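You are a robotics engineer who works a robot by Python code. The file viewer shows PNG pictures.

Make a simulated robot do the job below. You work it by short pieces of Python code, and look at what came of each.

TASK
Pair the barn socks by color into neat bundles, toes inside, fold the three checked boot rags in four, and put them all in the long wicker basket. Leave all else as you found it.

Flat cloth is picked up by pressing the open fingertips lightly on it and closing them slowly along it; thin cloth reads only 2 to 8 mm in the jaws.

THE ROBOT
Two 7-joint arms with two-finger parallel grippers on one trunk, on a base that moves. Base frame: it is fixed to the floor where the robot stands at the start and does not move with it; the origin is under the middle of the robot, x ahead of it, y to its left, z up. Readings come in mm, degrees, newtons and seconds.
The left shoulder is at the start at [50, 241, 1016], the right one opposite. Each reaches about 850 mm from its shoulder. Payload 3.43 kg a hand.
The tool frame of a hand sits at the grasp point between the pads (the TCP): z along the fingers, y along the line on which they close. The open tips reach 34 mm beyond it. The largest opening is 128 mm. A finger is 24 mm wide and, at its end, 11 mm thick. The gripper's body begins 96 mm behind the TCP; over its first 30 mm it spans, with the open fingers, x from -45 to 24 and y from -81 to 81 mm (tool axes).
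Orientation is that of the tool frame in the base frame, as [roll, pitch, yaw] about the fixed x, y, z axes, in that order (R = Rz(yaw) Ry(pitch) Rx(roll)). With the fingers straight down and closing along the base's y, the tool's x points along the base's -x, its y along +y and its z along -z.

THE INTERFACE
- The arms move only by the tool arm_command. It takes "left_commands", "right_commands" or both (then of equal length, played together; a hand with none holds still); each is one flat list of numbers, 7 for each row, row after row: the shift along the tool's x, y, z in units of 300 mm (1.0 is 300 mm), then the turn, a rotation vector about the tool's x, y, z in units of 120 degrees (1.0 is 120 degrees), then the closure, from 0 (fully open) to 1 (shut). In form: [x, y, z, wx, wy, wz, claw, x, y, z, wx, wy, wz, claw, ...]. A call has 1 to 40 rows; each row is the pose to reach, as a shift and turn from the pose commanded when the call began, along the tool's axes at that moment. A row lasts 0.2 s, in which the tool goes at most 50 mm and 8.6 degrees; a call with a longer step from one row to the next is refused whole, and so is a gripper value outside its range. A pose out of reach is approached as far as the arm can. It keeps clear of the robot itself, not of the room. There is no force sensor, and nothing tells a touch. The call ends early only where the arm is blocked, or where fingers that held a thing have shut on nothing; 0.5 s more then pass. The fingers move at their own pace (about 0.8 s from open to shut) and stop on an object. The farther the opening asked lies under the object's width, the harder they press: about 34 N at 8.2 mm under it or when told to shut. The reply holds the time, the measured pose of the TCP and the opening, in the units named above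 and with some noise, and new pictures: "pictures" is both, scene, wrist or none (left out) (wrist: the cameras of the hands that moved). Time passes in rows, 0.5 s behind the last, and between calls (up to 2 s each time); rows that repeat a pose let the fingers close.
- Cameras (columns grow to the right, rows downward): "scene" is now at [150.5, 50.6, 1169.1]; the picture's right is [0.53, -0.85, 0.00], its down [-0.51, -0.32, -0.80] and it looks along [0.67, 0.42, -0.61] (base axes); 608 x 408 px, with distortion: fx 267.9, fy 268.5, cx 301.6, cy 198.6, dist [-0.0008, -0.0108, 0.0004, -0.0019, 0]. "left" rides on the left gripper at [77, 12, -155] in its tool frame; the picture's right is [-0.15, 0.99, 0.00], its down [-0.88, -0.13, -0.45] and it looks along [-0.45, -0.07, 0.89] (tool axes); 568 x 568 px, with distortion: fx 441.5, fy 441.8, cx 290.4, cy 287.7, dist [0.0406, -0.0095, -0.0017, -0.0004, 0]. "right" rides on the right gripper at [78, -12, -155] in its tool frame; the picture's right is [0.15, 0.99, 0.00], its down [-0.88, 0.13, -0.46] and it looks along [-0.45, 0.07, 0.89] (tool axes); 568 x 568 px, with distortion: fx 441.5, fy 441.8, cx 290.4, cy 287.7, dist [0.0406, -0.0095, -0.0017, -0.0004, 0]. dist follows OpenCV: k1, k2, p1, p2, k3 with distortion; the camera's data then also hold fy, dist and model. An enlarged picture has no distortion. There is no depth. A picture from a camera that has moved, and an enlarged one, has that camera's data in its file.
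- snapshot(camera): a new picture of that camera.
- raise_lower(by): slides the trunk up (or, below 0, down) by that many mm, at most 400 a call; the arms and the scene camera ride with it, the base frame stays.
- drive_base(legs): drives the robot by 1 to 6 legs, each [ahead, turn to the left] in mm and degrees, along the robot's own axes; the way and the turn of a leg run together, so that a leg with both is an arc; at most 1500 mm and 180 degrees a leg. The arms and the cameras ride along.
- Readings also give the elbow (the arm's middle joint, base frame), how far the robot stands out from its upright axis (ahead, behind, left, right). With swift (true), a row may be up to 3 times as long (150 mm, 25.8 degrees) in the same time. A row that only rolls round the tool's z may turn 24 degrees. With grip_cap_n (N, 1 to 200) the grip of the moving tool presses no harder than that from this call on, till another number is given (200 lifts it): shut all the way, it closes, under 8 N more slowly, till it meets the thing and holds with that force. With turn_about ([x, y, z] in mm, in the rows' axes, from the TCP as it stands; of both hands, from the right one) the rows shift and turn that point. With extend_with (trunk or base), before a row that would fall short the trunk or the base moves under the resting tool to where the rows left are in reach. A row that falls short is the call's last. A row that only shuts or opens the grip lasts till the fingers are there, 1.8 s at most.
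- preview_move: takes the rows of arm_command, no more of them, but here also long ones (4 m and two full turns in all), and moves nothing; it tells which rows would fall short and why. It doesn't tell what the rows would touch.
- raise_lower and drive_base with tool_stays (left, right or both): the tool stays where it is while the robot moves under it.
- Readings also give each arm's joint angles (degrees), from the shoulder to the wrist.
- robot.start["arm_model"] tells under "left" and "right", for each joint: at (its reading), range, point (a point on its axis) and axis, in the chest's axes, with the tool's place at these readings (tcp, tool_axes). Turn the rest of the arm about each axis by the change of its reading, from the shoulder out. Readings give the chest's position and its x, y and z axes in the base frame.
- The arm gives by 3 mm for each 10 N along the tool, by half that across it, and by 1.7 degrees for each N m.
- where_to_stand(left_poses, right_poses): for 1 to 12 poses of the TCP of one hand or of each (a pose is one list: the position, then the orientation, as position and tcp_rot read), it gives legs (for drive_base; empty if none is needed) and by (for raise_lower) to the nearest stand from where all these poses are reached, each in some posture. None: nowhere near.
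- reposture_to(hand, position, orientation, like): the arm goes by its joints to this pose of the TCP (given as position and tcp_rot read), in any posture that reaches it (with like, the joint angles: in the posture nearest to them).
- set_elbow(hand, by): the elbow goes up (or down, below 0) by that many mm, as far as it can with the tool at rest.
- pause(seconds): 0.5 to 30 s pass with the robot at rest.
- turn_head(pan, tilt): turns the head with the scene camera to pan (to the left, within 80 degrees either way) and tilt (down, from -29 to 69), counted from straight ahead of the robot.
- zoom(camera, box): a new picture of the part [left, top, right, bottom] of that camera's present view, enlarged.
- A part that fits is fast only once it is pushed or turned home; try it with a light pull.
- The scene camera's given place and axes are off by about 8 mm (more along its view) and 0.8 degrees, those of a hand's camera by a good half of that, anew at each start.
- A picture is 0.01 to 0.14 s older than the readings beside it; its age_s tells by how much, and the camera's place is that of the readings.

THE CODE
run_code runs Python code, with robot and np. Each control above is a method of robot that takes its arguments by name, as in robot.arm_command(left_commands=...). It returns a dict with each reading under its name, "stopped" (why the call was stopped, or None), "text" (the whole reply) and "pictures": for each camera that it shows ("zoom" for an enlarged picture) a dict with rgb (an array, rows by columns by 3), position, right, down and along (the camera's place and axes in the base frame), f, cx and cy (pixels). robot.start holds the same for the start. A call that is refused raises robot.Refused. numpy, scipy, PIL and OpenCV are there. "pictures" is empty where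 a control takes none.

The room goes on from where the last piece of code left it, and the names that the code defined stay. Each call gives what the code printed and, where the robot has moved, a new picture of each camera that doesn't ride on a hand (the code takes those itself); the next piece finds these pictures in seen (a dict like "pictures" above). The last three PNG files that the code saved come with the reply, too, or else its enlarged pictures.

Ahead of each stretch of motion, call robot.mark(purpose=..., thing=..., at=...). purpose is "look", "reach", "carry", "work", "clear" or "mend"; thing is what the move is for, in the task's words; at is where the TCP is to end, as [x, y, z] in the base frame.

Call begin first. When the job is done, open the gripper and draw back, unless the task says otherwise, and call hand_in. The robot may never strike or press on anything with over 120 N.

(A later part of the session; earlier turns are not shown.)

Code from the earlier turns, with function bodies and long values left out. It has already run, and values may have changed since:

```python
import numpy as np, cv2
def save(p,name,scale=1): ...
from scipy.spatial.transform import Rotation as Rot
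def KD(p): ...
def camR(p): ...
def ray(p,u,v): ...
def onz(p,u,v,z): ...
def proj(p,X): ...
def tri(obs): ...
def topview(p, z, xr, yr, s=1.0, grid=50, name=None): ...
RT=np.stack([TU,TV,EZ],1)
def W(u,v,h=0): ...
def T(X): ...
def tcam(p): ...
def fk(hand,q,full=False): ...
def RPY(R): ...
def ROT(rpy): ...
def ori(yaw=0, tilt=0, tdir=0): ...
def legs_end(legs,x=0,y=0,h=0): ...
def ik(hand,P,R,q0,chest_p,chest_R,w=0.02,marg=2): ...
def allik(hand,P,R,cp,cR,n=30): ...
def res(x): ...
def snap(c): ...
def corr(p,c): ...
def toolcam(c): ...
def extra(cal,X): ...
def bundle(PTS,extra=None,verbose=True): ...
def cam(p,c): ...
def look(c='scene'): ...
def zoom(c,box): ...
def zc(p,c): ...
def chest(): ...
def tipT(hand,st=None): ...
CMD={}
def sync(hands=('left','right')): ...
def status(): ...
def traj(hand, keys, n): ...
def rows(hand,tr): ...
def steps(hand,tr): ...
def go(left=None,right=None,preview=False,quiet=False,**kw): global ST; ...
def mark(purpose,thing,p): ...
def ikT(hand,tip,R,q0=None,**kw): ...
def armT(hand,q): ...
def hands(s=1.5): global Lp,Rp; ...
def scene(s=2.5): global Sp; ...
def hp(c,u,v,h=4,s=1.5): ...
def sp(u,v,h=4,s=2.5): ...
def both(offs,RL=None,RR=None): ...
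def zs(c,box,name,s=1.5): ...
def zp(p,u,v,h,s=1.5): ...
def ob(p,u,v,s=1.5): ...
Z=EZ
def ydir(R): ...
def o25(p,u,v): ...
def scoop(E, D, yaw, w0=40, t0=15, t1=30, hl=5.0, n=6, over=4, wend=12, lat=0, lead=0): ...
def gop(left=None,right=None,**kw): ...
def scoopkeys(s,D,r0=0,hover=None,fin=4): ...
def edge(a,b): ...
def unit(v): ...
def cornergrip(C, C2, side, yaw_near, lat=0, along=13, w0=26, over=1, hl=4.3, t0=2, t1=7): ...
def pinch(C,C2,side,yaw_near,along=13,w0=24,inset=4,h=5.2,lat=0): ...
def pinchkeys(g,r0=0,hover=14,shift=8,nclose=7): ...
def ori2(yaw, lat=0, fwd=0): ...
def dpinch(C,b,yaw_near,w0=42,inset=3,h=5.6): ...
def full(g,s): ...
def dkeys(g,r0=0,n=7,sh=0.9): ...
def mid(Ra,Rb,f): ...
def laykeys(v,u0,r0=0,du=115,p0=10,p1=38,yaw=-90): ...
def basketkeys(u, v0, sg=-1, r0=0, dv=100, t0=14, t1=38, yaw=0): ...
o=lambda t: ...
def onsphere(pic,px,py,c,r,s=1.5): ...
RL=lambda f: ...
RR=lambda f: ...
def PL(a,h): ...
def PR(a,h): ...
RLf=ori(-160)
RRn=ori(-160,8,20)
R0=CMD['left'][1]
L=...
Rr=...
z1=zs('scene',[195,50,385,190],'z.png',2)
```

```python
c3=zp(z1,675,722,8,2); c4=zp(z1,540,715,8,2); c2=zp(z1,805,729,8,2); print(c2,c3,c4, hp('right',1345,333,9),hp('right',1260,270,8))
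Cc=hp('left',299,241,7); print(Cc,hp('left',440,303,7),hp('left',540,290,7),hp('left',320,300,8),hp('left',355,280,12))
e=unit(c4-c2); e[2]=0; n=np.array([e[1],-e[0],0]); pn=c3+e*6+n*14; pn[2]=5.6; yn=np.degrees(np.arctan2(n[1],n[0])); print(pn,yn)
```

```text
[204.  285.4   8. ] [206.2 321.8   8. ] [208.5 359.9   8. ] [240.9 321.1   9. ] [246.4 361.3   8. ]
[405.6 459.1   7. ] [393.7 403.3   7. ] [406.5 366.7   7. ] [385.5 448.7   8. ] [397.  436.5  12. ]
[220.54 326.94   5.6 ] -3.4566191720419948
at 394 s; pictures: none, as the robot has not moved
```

```python
mark('mend','green checked boot rag',(338,508,7))
L=[(4,(389,449,30),None,10),(6,(389,449,6.3),None,10),(7,None,None,10),(13,(340,505,6.3),None,10),(15,(345,498,40),None,24),(19,(385,412,50),None,44)]
Rr=[(4,pn+Z*18,ori(-183),44),(6,pn,None,44),(19,None,None,44)]
gop(L,Rr)
hands(); z1=zs('scene',[175,50,385,190],'z.png',2)
```

```text
left tip [384.  411.   50.2] err [-1.  -1.   0.2] rot err 0.4 w 44.5 q [101, 13, -95, 58, 100, -94, -115] elb [160. 608. 299.]
right tip [220.9 327.2   7.8] err [0.3 0.3 2.2] rot err 0.3 w 43.9 q [127, 2, -126, 96, -50, 60, 74] elb [118.  84. 419.]
t 398.3 chest [-190.  316.  243.]
at 398 s; pictures: scene, h.png, z.png
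```

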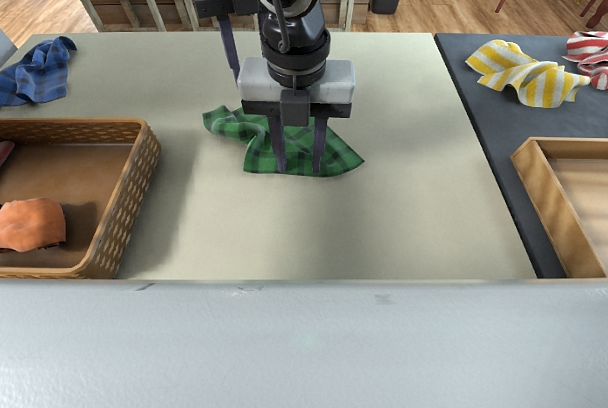

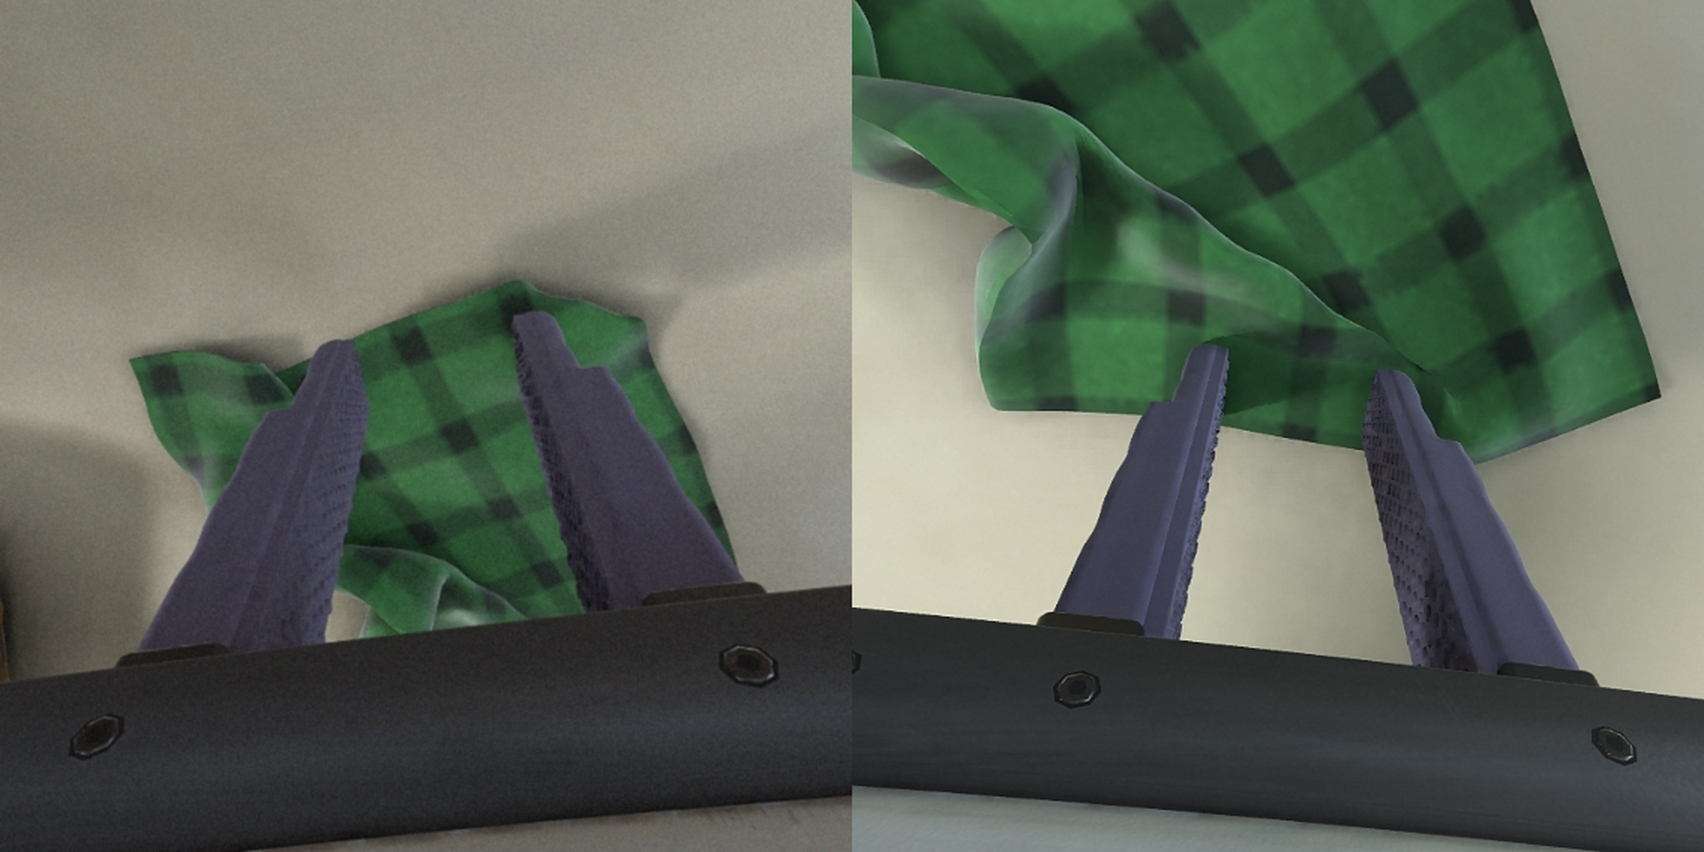

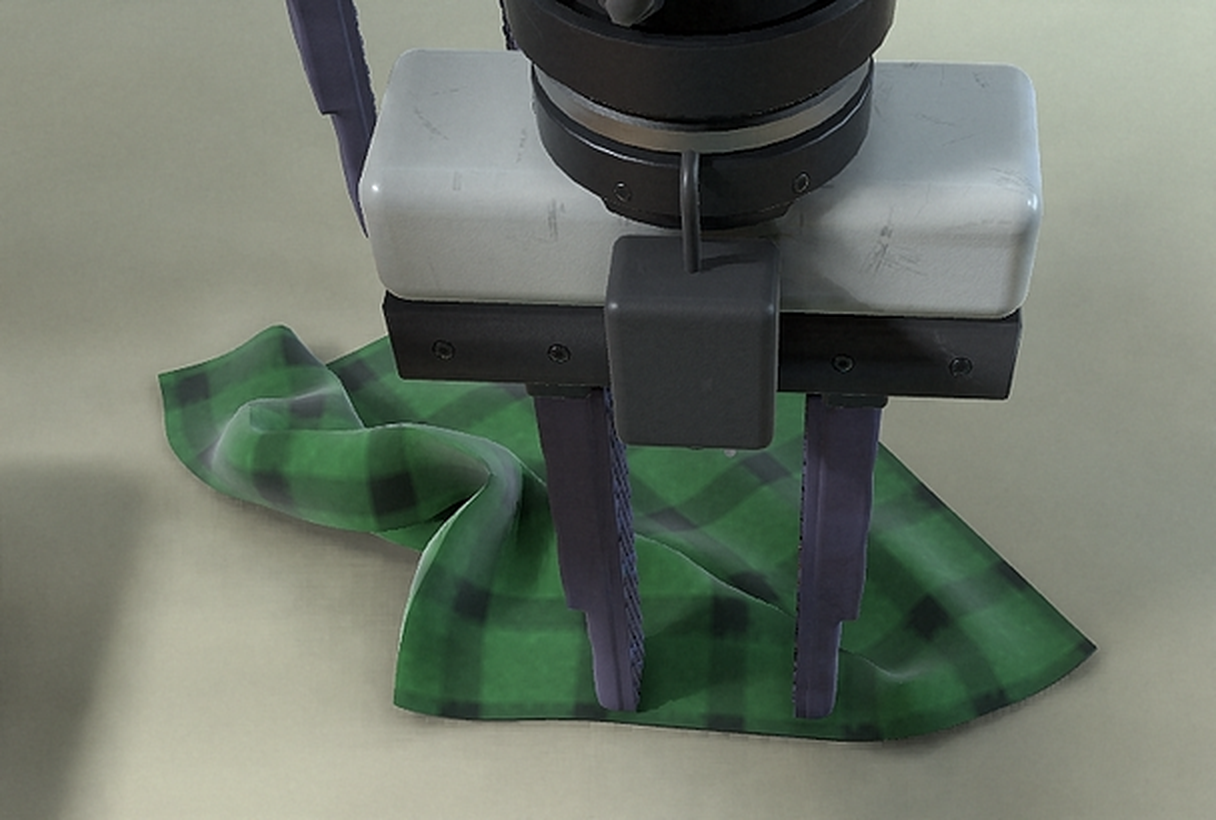

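```python
c1=hp('left',515,297,12); c2=hp('left',413,347,7); d2=hp('left',460,437,7); d3=hp('left',368,465,7); print(c1,c2,d2,d3,'c3',c2+(d3-d2))
print('foot',hp('left',275,372,7),'over',tri([ob(Lp,297,402),ob(z1,326,366,2)]),tri([ob(Lp,262,364),ob(z1,280,325,2)]),'C',hp('left',129,358,7))
z2=zs('left',[70,190,290,410],'z2.png',1.6)
```

```text
[399.3 388.5  12. ] [373.5 418.1   7. ] [342.  393.9   7. ] [322.8 425.9   7. ] c3 [354.3 450.1   7. ]
foot [354.  464.6   7. ] over (array([346. , 455.6,  11.8]), [0.6, 0.6]) (array([359.7, 469.9,  16.6]), [2.3, 2.3]) C [348.6 515.1   7. ]
at 398 s; pictures: z2.png
```

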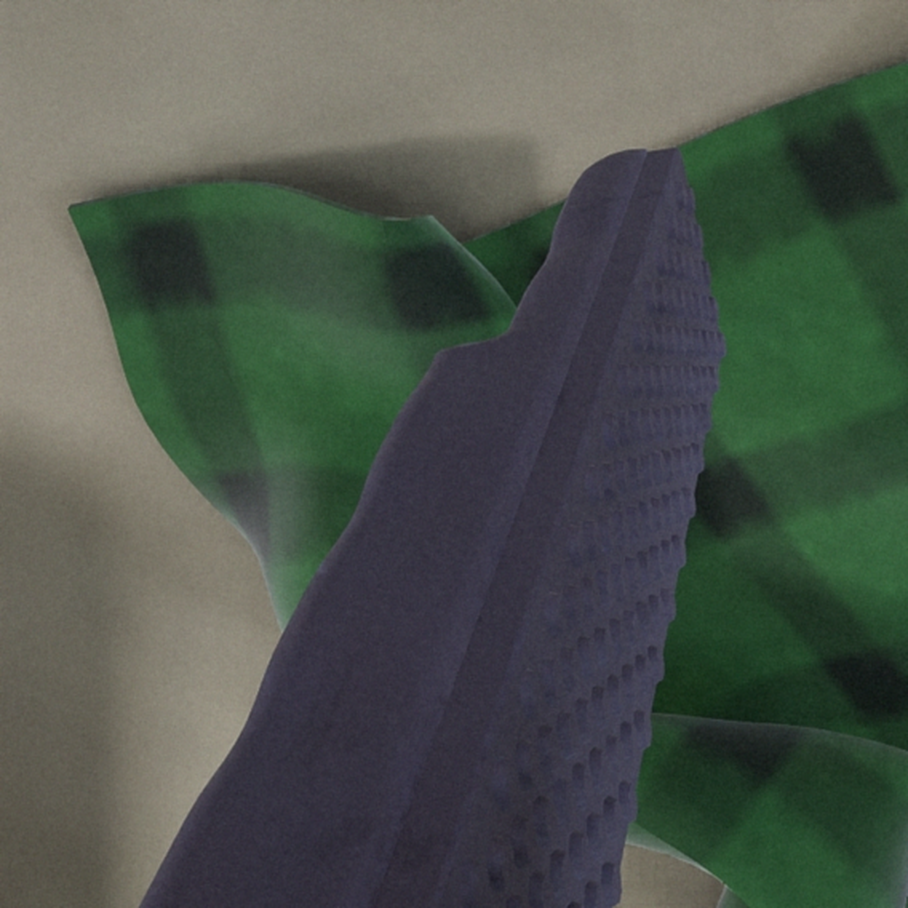

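```python
p=np.array([352,461,5.8])
mark('mend','green checked boot rag',p)
gop([(4,p+Z*22,None,64),(6,p,None,64),(7,None,None,64),(15,None,None,126),(16,None,None,126),(19,p+Z*45,None,100)])
hands()
```

```text
left tip [351.4 460.3  52.2] err [-0.6 -0.7  1.4] rot err 0.4 w 100.4 q [103, 25, -96, 75, 101, -92, -111] elb [140. 673. 306.]
right tip [221.  327.3   7.8] err [0.4 0.3 2.2] rot err 0.3 w 43.9 q [127, 2, -126, 96, -50, 60, 74] elb [118.  84. 419.]
t 402.9 chest [-190.  316.  243.]
at 403 s; pictures: scene, h.png
```

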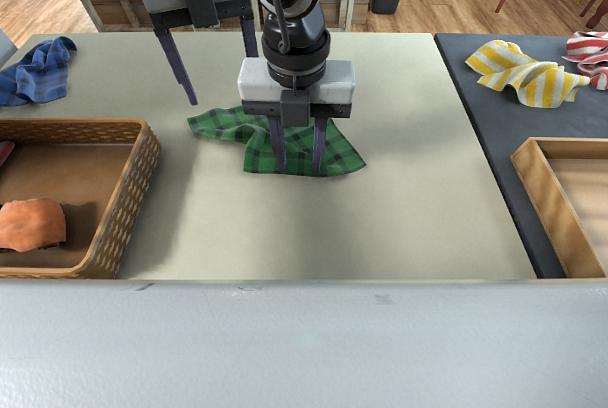

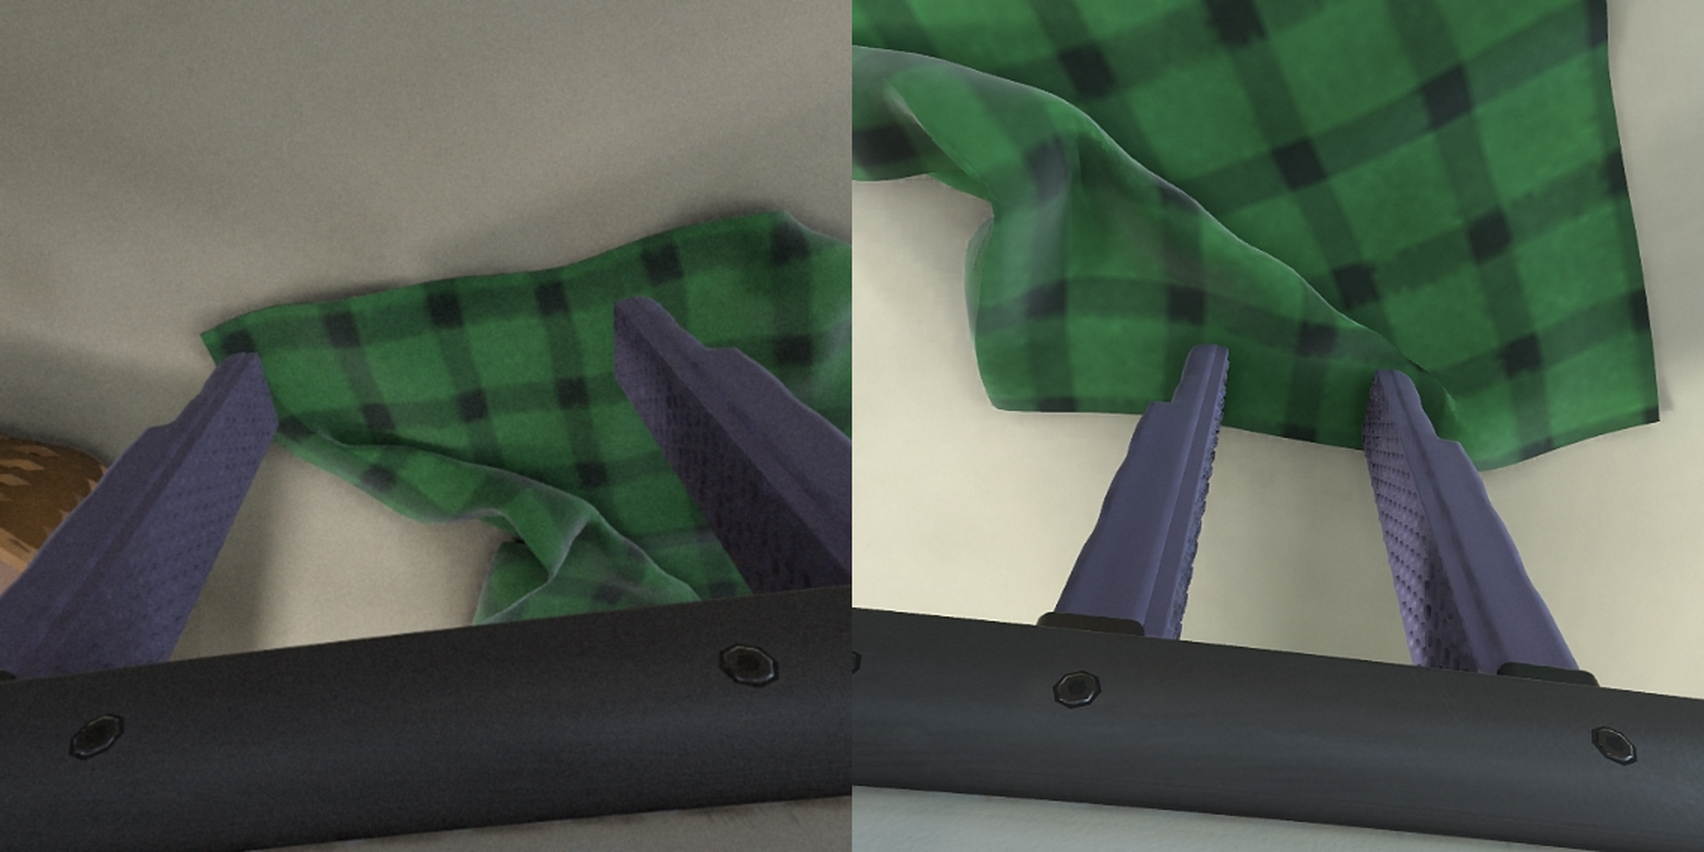

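```python
c3=hp('left',551,298,7); c4=hp('left',443,309,7); c2=hp('left',662,265,7); e=unit(c4-c2); e[2]=0; n=np.array([e[1],-e[0],0]); pf=c3+e*6-n*2; pf[2]=5.6; yf=np.degrees(np.arctan2(n[1],n[0]))-180; print(pf,yf)
mark('reach','green checked boot rag',pf)
L=[(4,pf+Z*16,ori(yf),44),(6,pf,None,44),(7,None,None,44),(14,None,None,13),(15,None,None,0),(16,None,None,0),(19,pf+Z*38,None,0)]
Rr=[(7,None,None,44),(14,None,None,13),(15,None,None,0),(16,None,None,0),(19,pn+Z*38,None,0)]
gop(L,Rr)
hands()
```

```text
[362.98 429.31   5.6 ] -156.6300166750856
left tip [363.3 428.9  43.9] err [ 0.3 -0.4  0.3] rot err 0.3 w 2.5 q [102, 19, -97, 69, 102, -92, -107] elb [151. 643. 302.]
right tip [220.8 327.   44. ] err [0.3 0.1 0.4] rot err 0.2 w 2.3 q [130, 4, -123, 94, -48, 64, 72] elb [107.  74. 432.]
t 409.3 chest [-190.  316.  242.]
at 409 s; pictures: scene, h.png
```

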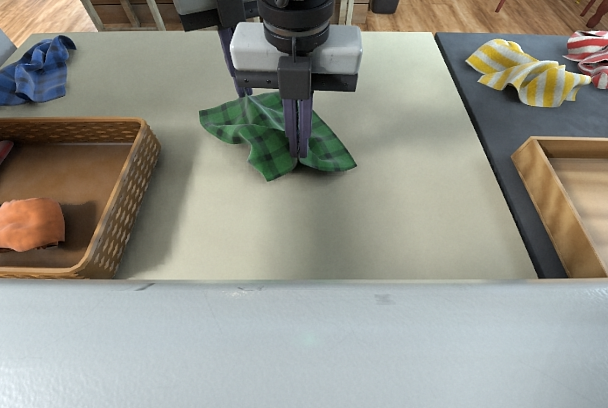

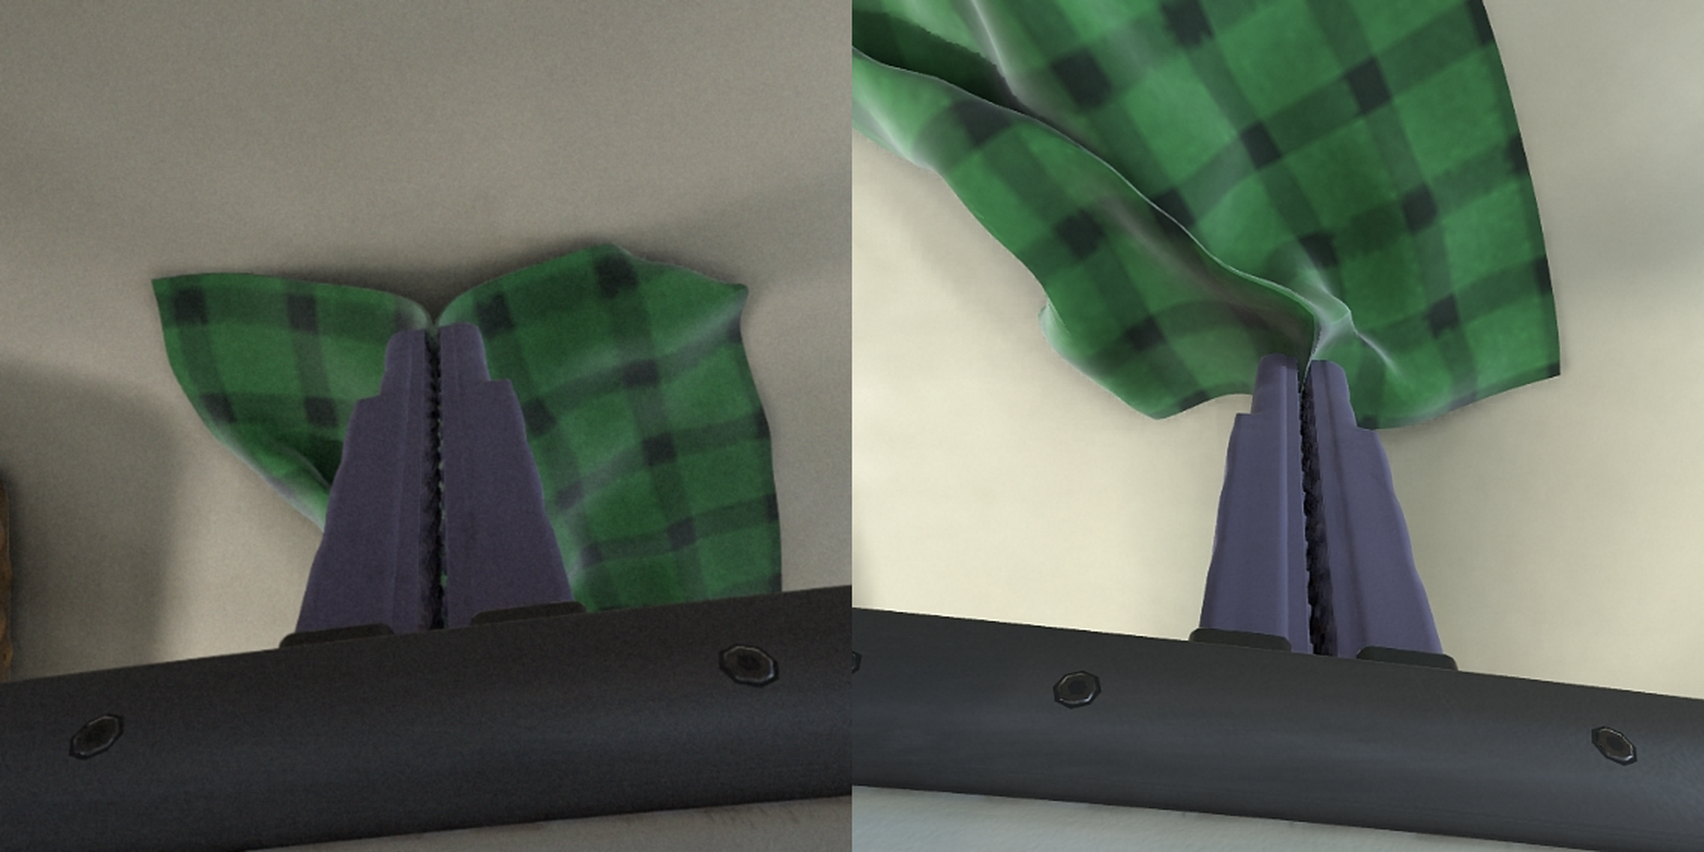

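```python
mark('work','green checked boot rag',(375,247,155))
def pair(c,ang,d,h): 
    e=np.array([np.cos(np.radians(ang)),np.sin(np.radians(ang)),0]); c=np.array([c[0],c[1],h]); return c+e*d/2,c-e*d/2
ks=[(4,(300,375),42,200,120,-142,-160,3),(9,(340,362),65,210,155,-115,-122,7),(14,(375,354),90,213,155,-90,-90,10)]
L=[];Rr=[]
for r,c,ang,d,h,yl,yr,f in ks:
    a_,b_=pair(c,ang,d,h); L.append((r,a_,ori2(yl,0,f),0)); Rr.append((r,b_,ori2(yr,0,f),0))
L.append((16,None,None,0)); Rr.append((16,None,None,0))
gop(L,Rr)
hands(); z1=zs('scene',[185,10,395,165],'z.png',2)
```

```text
left tip [374.8 459.8 155.6] err [-0.2 -0.7  0.6] rot err 0.4 w 2.3 q [115, 24, -97, 74, 103, -94, -41] elb [122. 670. 363.]
right tip [375.5 247.6 154.6] err [ 0.5  0.1 -0.4] rot err 0.2 w 2.3 q [122, 13, -109, 68, -65, 86, -39] elb [126.  26. 398.]
t 412.7 chest [-190.  316.  242.]
at 414 s; pictures: scene, h.png, z.png
```

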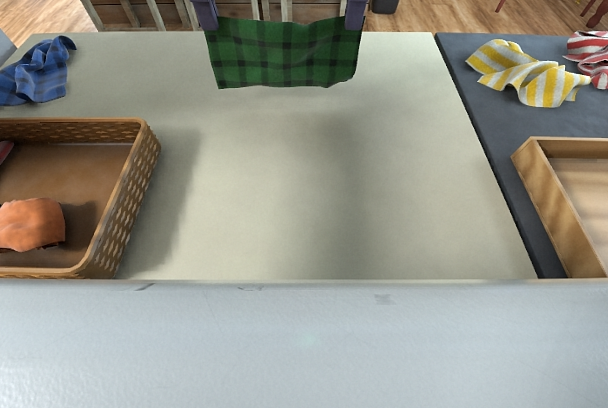

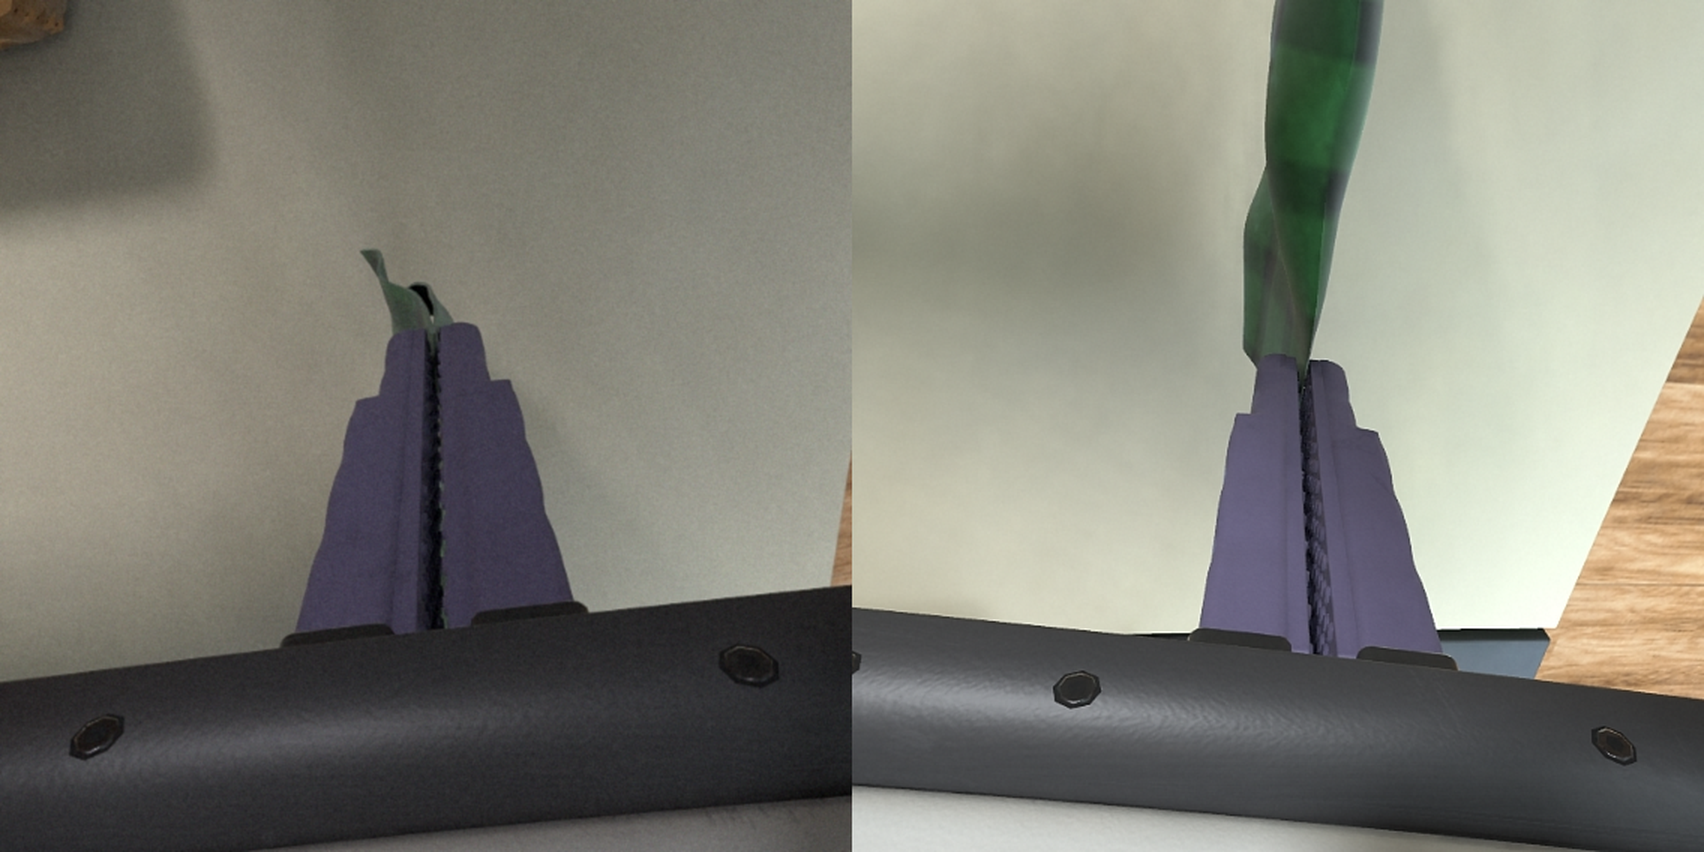

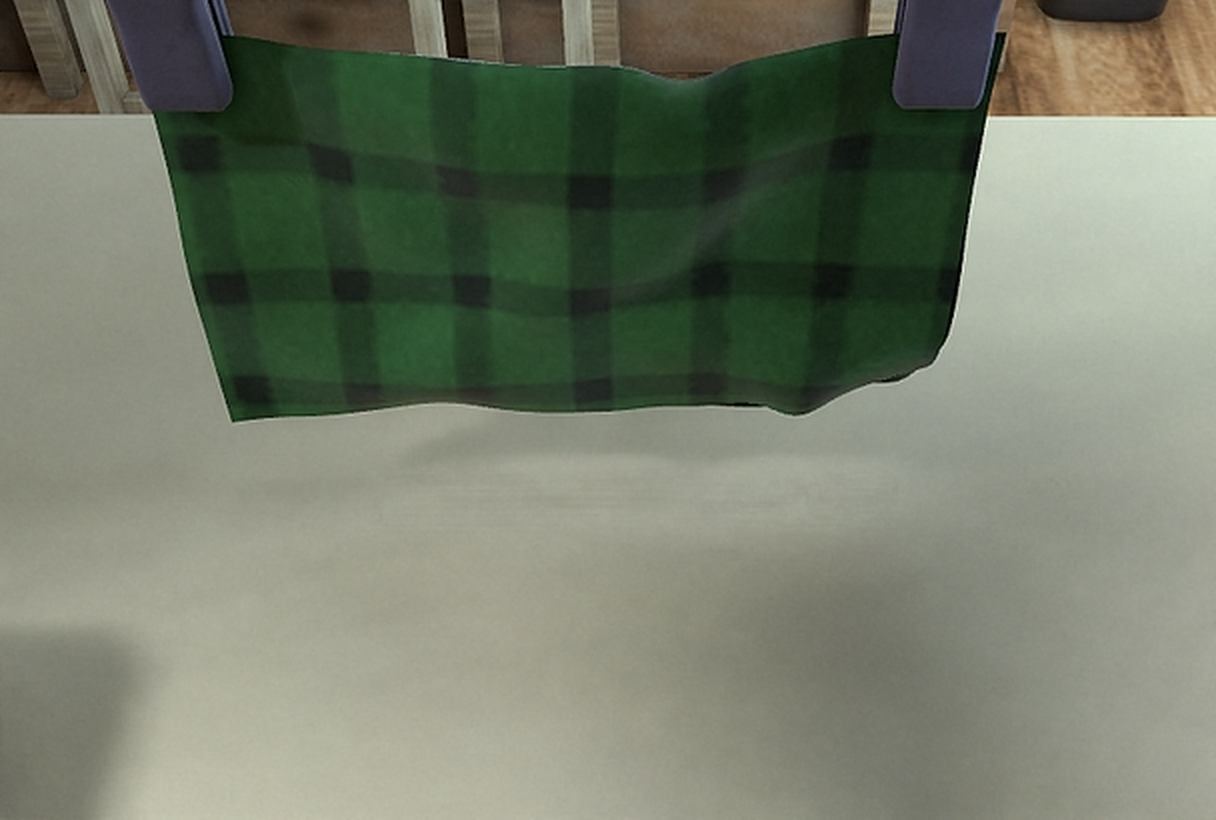

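```python
z2=zs('left',[225,150,325,250],'z2.png',1.5); z3=zs('scene',[315,55,375,100],'z3.png',1.5); z4=zs('right',[230,120,350,260],'z4.png',1.3)
```

```text
at 414 s; pictures: z2.png, z3.png, z4.png
```

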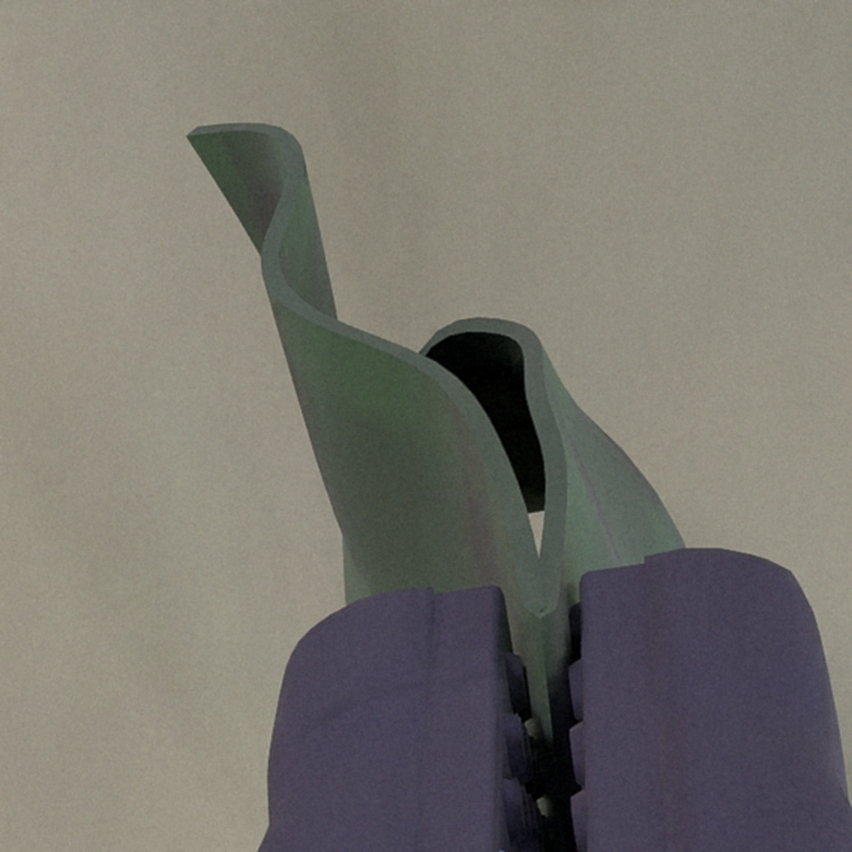

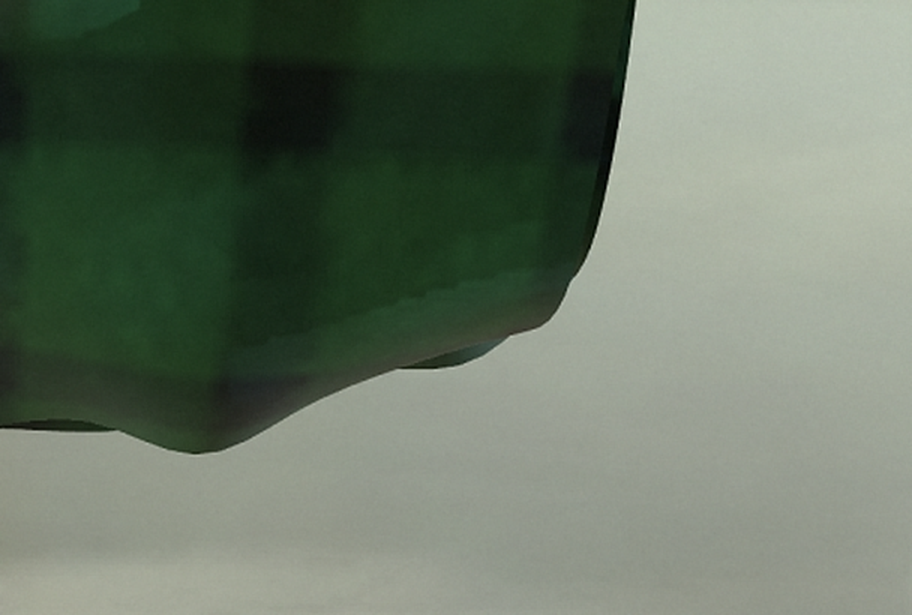

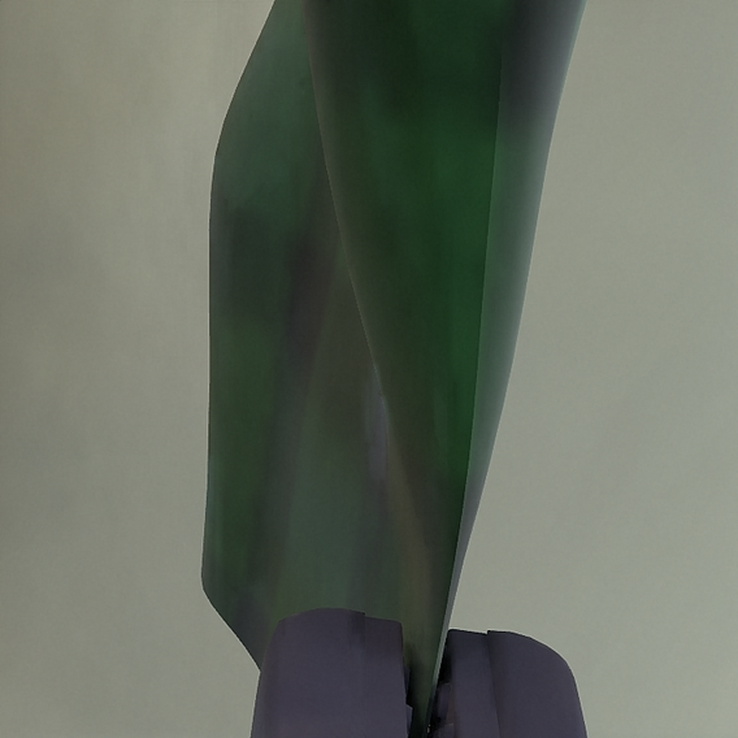

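```python
mark('mend','green checked boot rag',(330,290,165))
gop([(5,(330,418,165),ori2(-90,32,8),0),(7,None,None,0)],[(5,(330,290,165),ori2(-90,-32,8),0),(7,None,None,0)])
hands(); z1=zs('scene',[185,10,395,165],'z.png',2)
```

```text
left tip [329.5 417.  165.8] err [-0.5 -1.   0.8] rot err 0.2 w 2.3 q [106, 43, -85, 89, 118, -77, -44] elb [ 88. 758. 308.]
right tip [330.2 290.2 165.5] err [0.2 0.2 0.5] rot err 0.1 w 2.3 q [115, 34, -99, 88, -56, 66, -41] elb [106. -82. 353.]
t 415.1 chest [-190.  317.  243.]
at 415 s; pictures: scene, h.png, z.png
```

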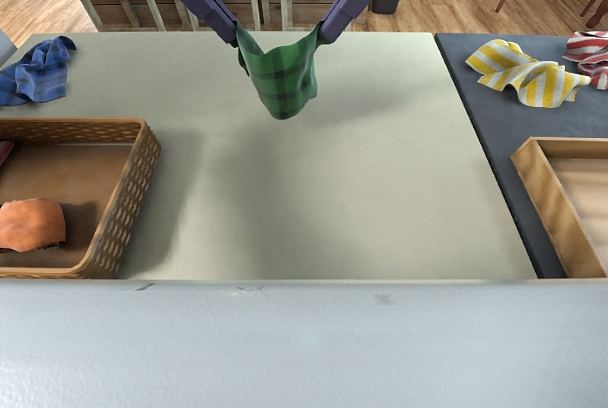

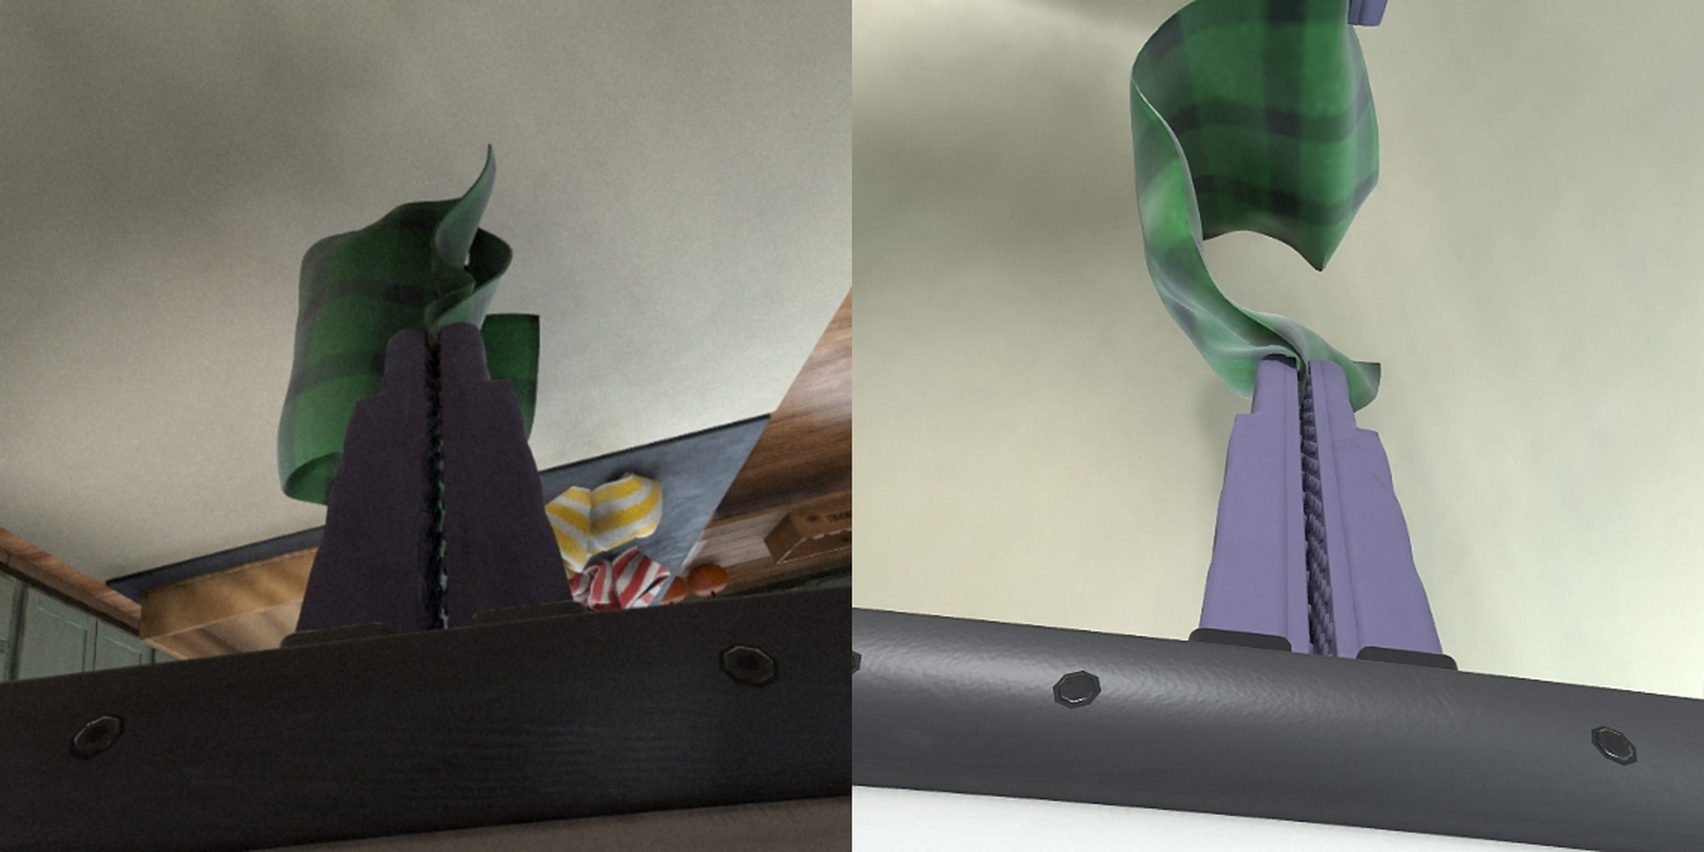

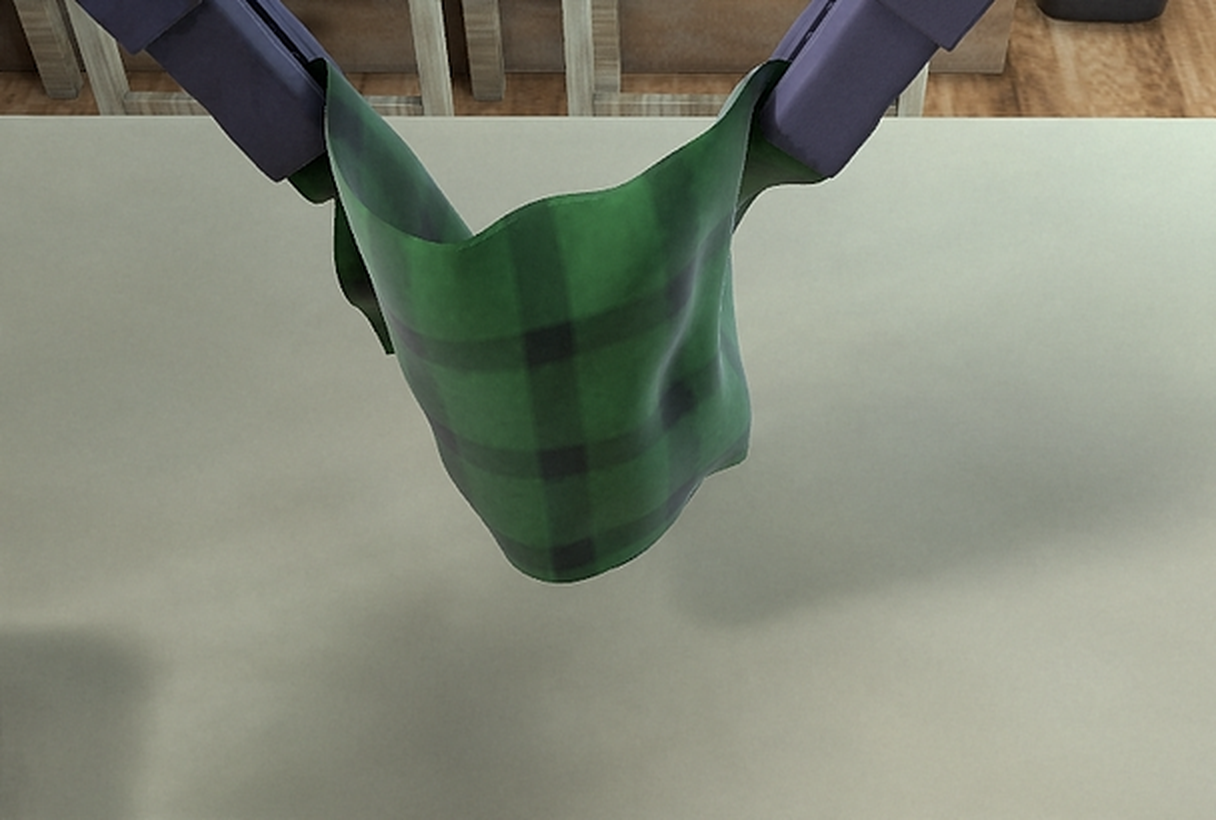

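```python
status()
hands()
scene()
import inspect
```

```text
left tip [329.5 417.  165.8] err [-0.5 -1.   0.8] rot err 0.2 w 2.3 q [106, 43, -85, 89, 118, -77, -44] elb [ 88. 758. 308.]
right tip [330.2 290.2 165.5] err [0.2 0.2 0.5] rot err 0.1 w 2.3 q [115, 34, -99, 88, -56, 66, -41] elb [106. -82. 353.]
t 415.1 chest [-190.  317.  243.]
at 415 s; pictures: h.png, s.png
```

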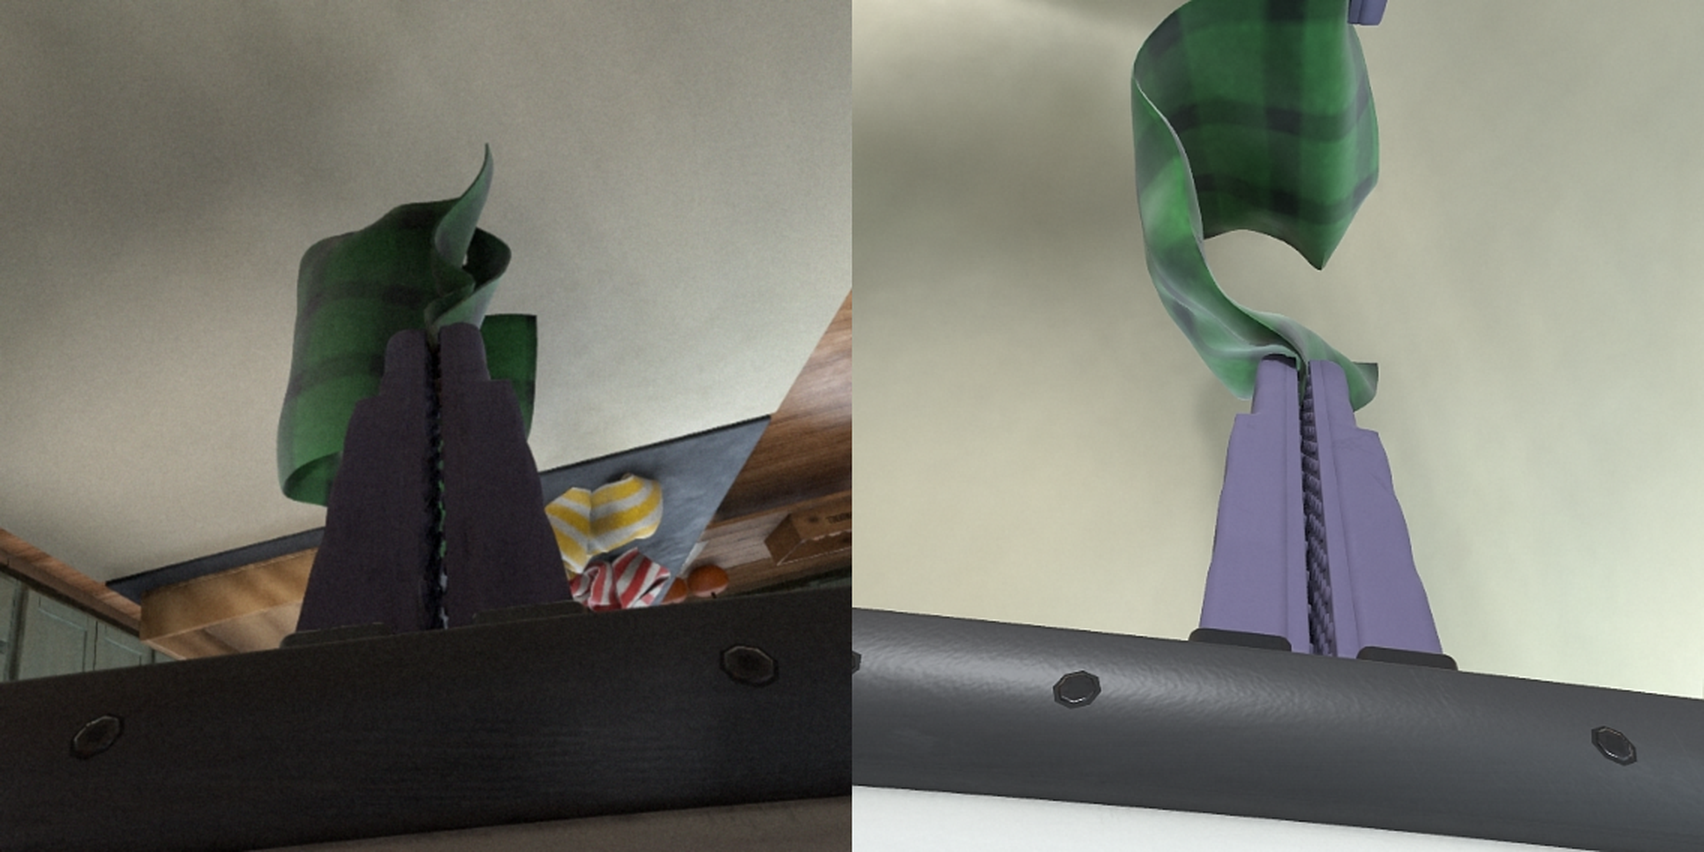

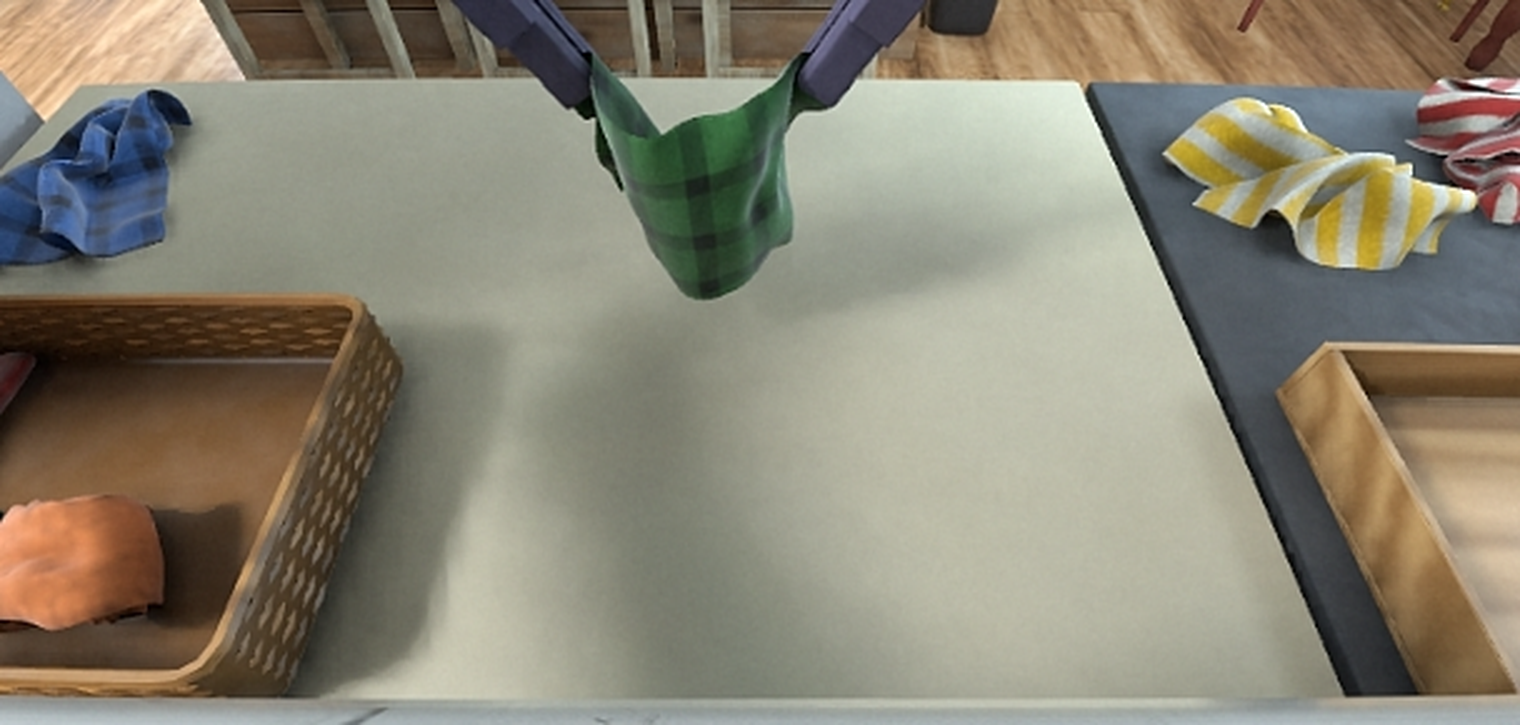

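```python
a=zs('left',[160,70,400,350],'a.png',1.5)
b=zs('right',[150,0,410,290],'b.png',1.5)
c=zs('scene',[215,5,345,130],'c.png',1.5)
```

```text
at 415 s; pictures: a.png, b.png, c.png
```

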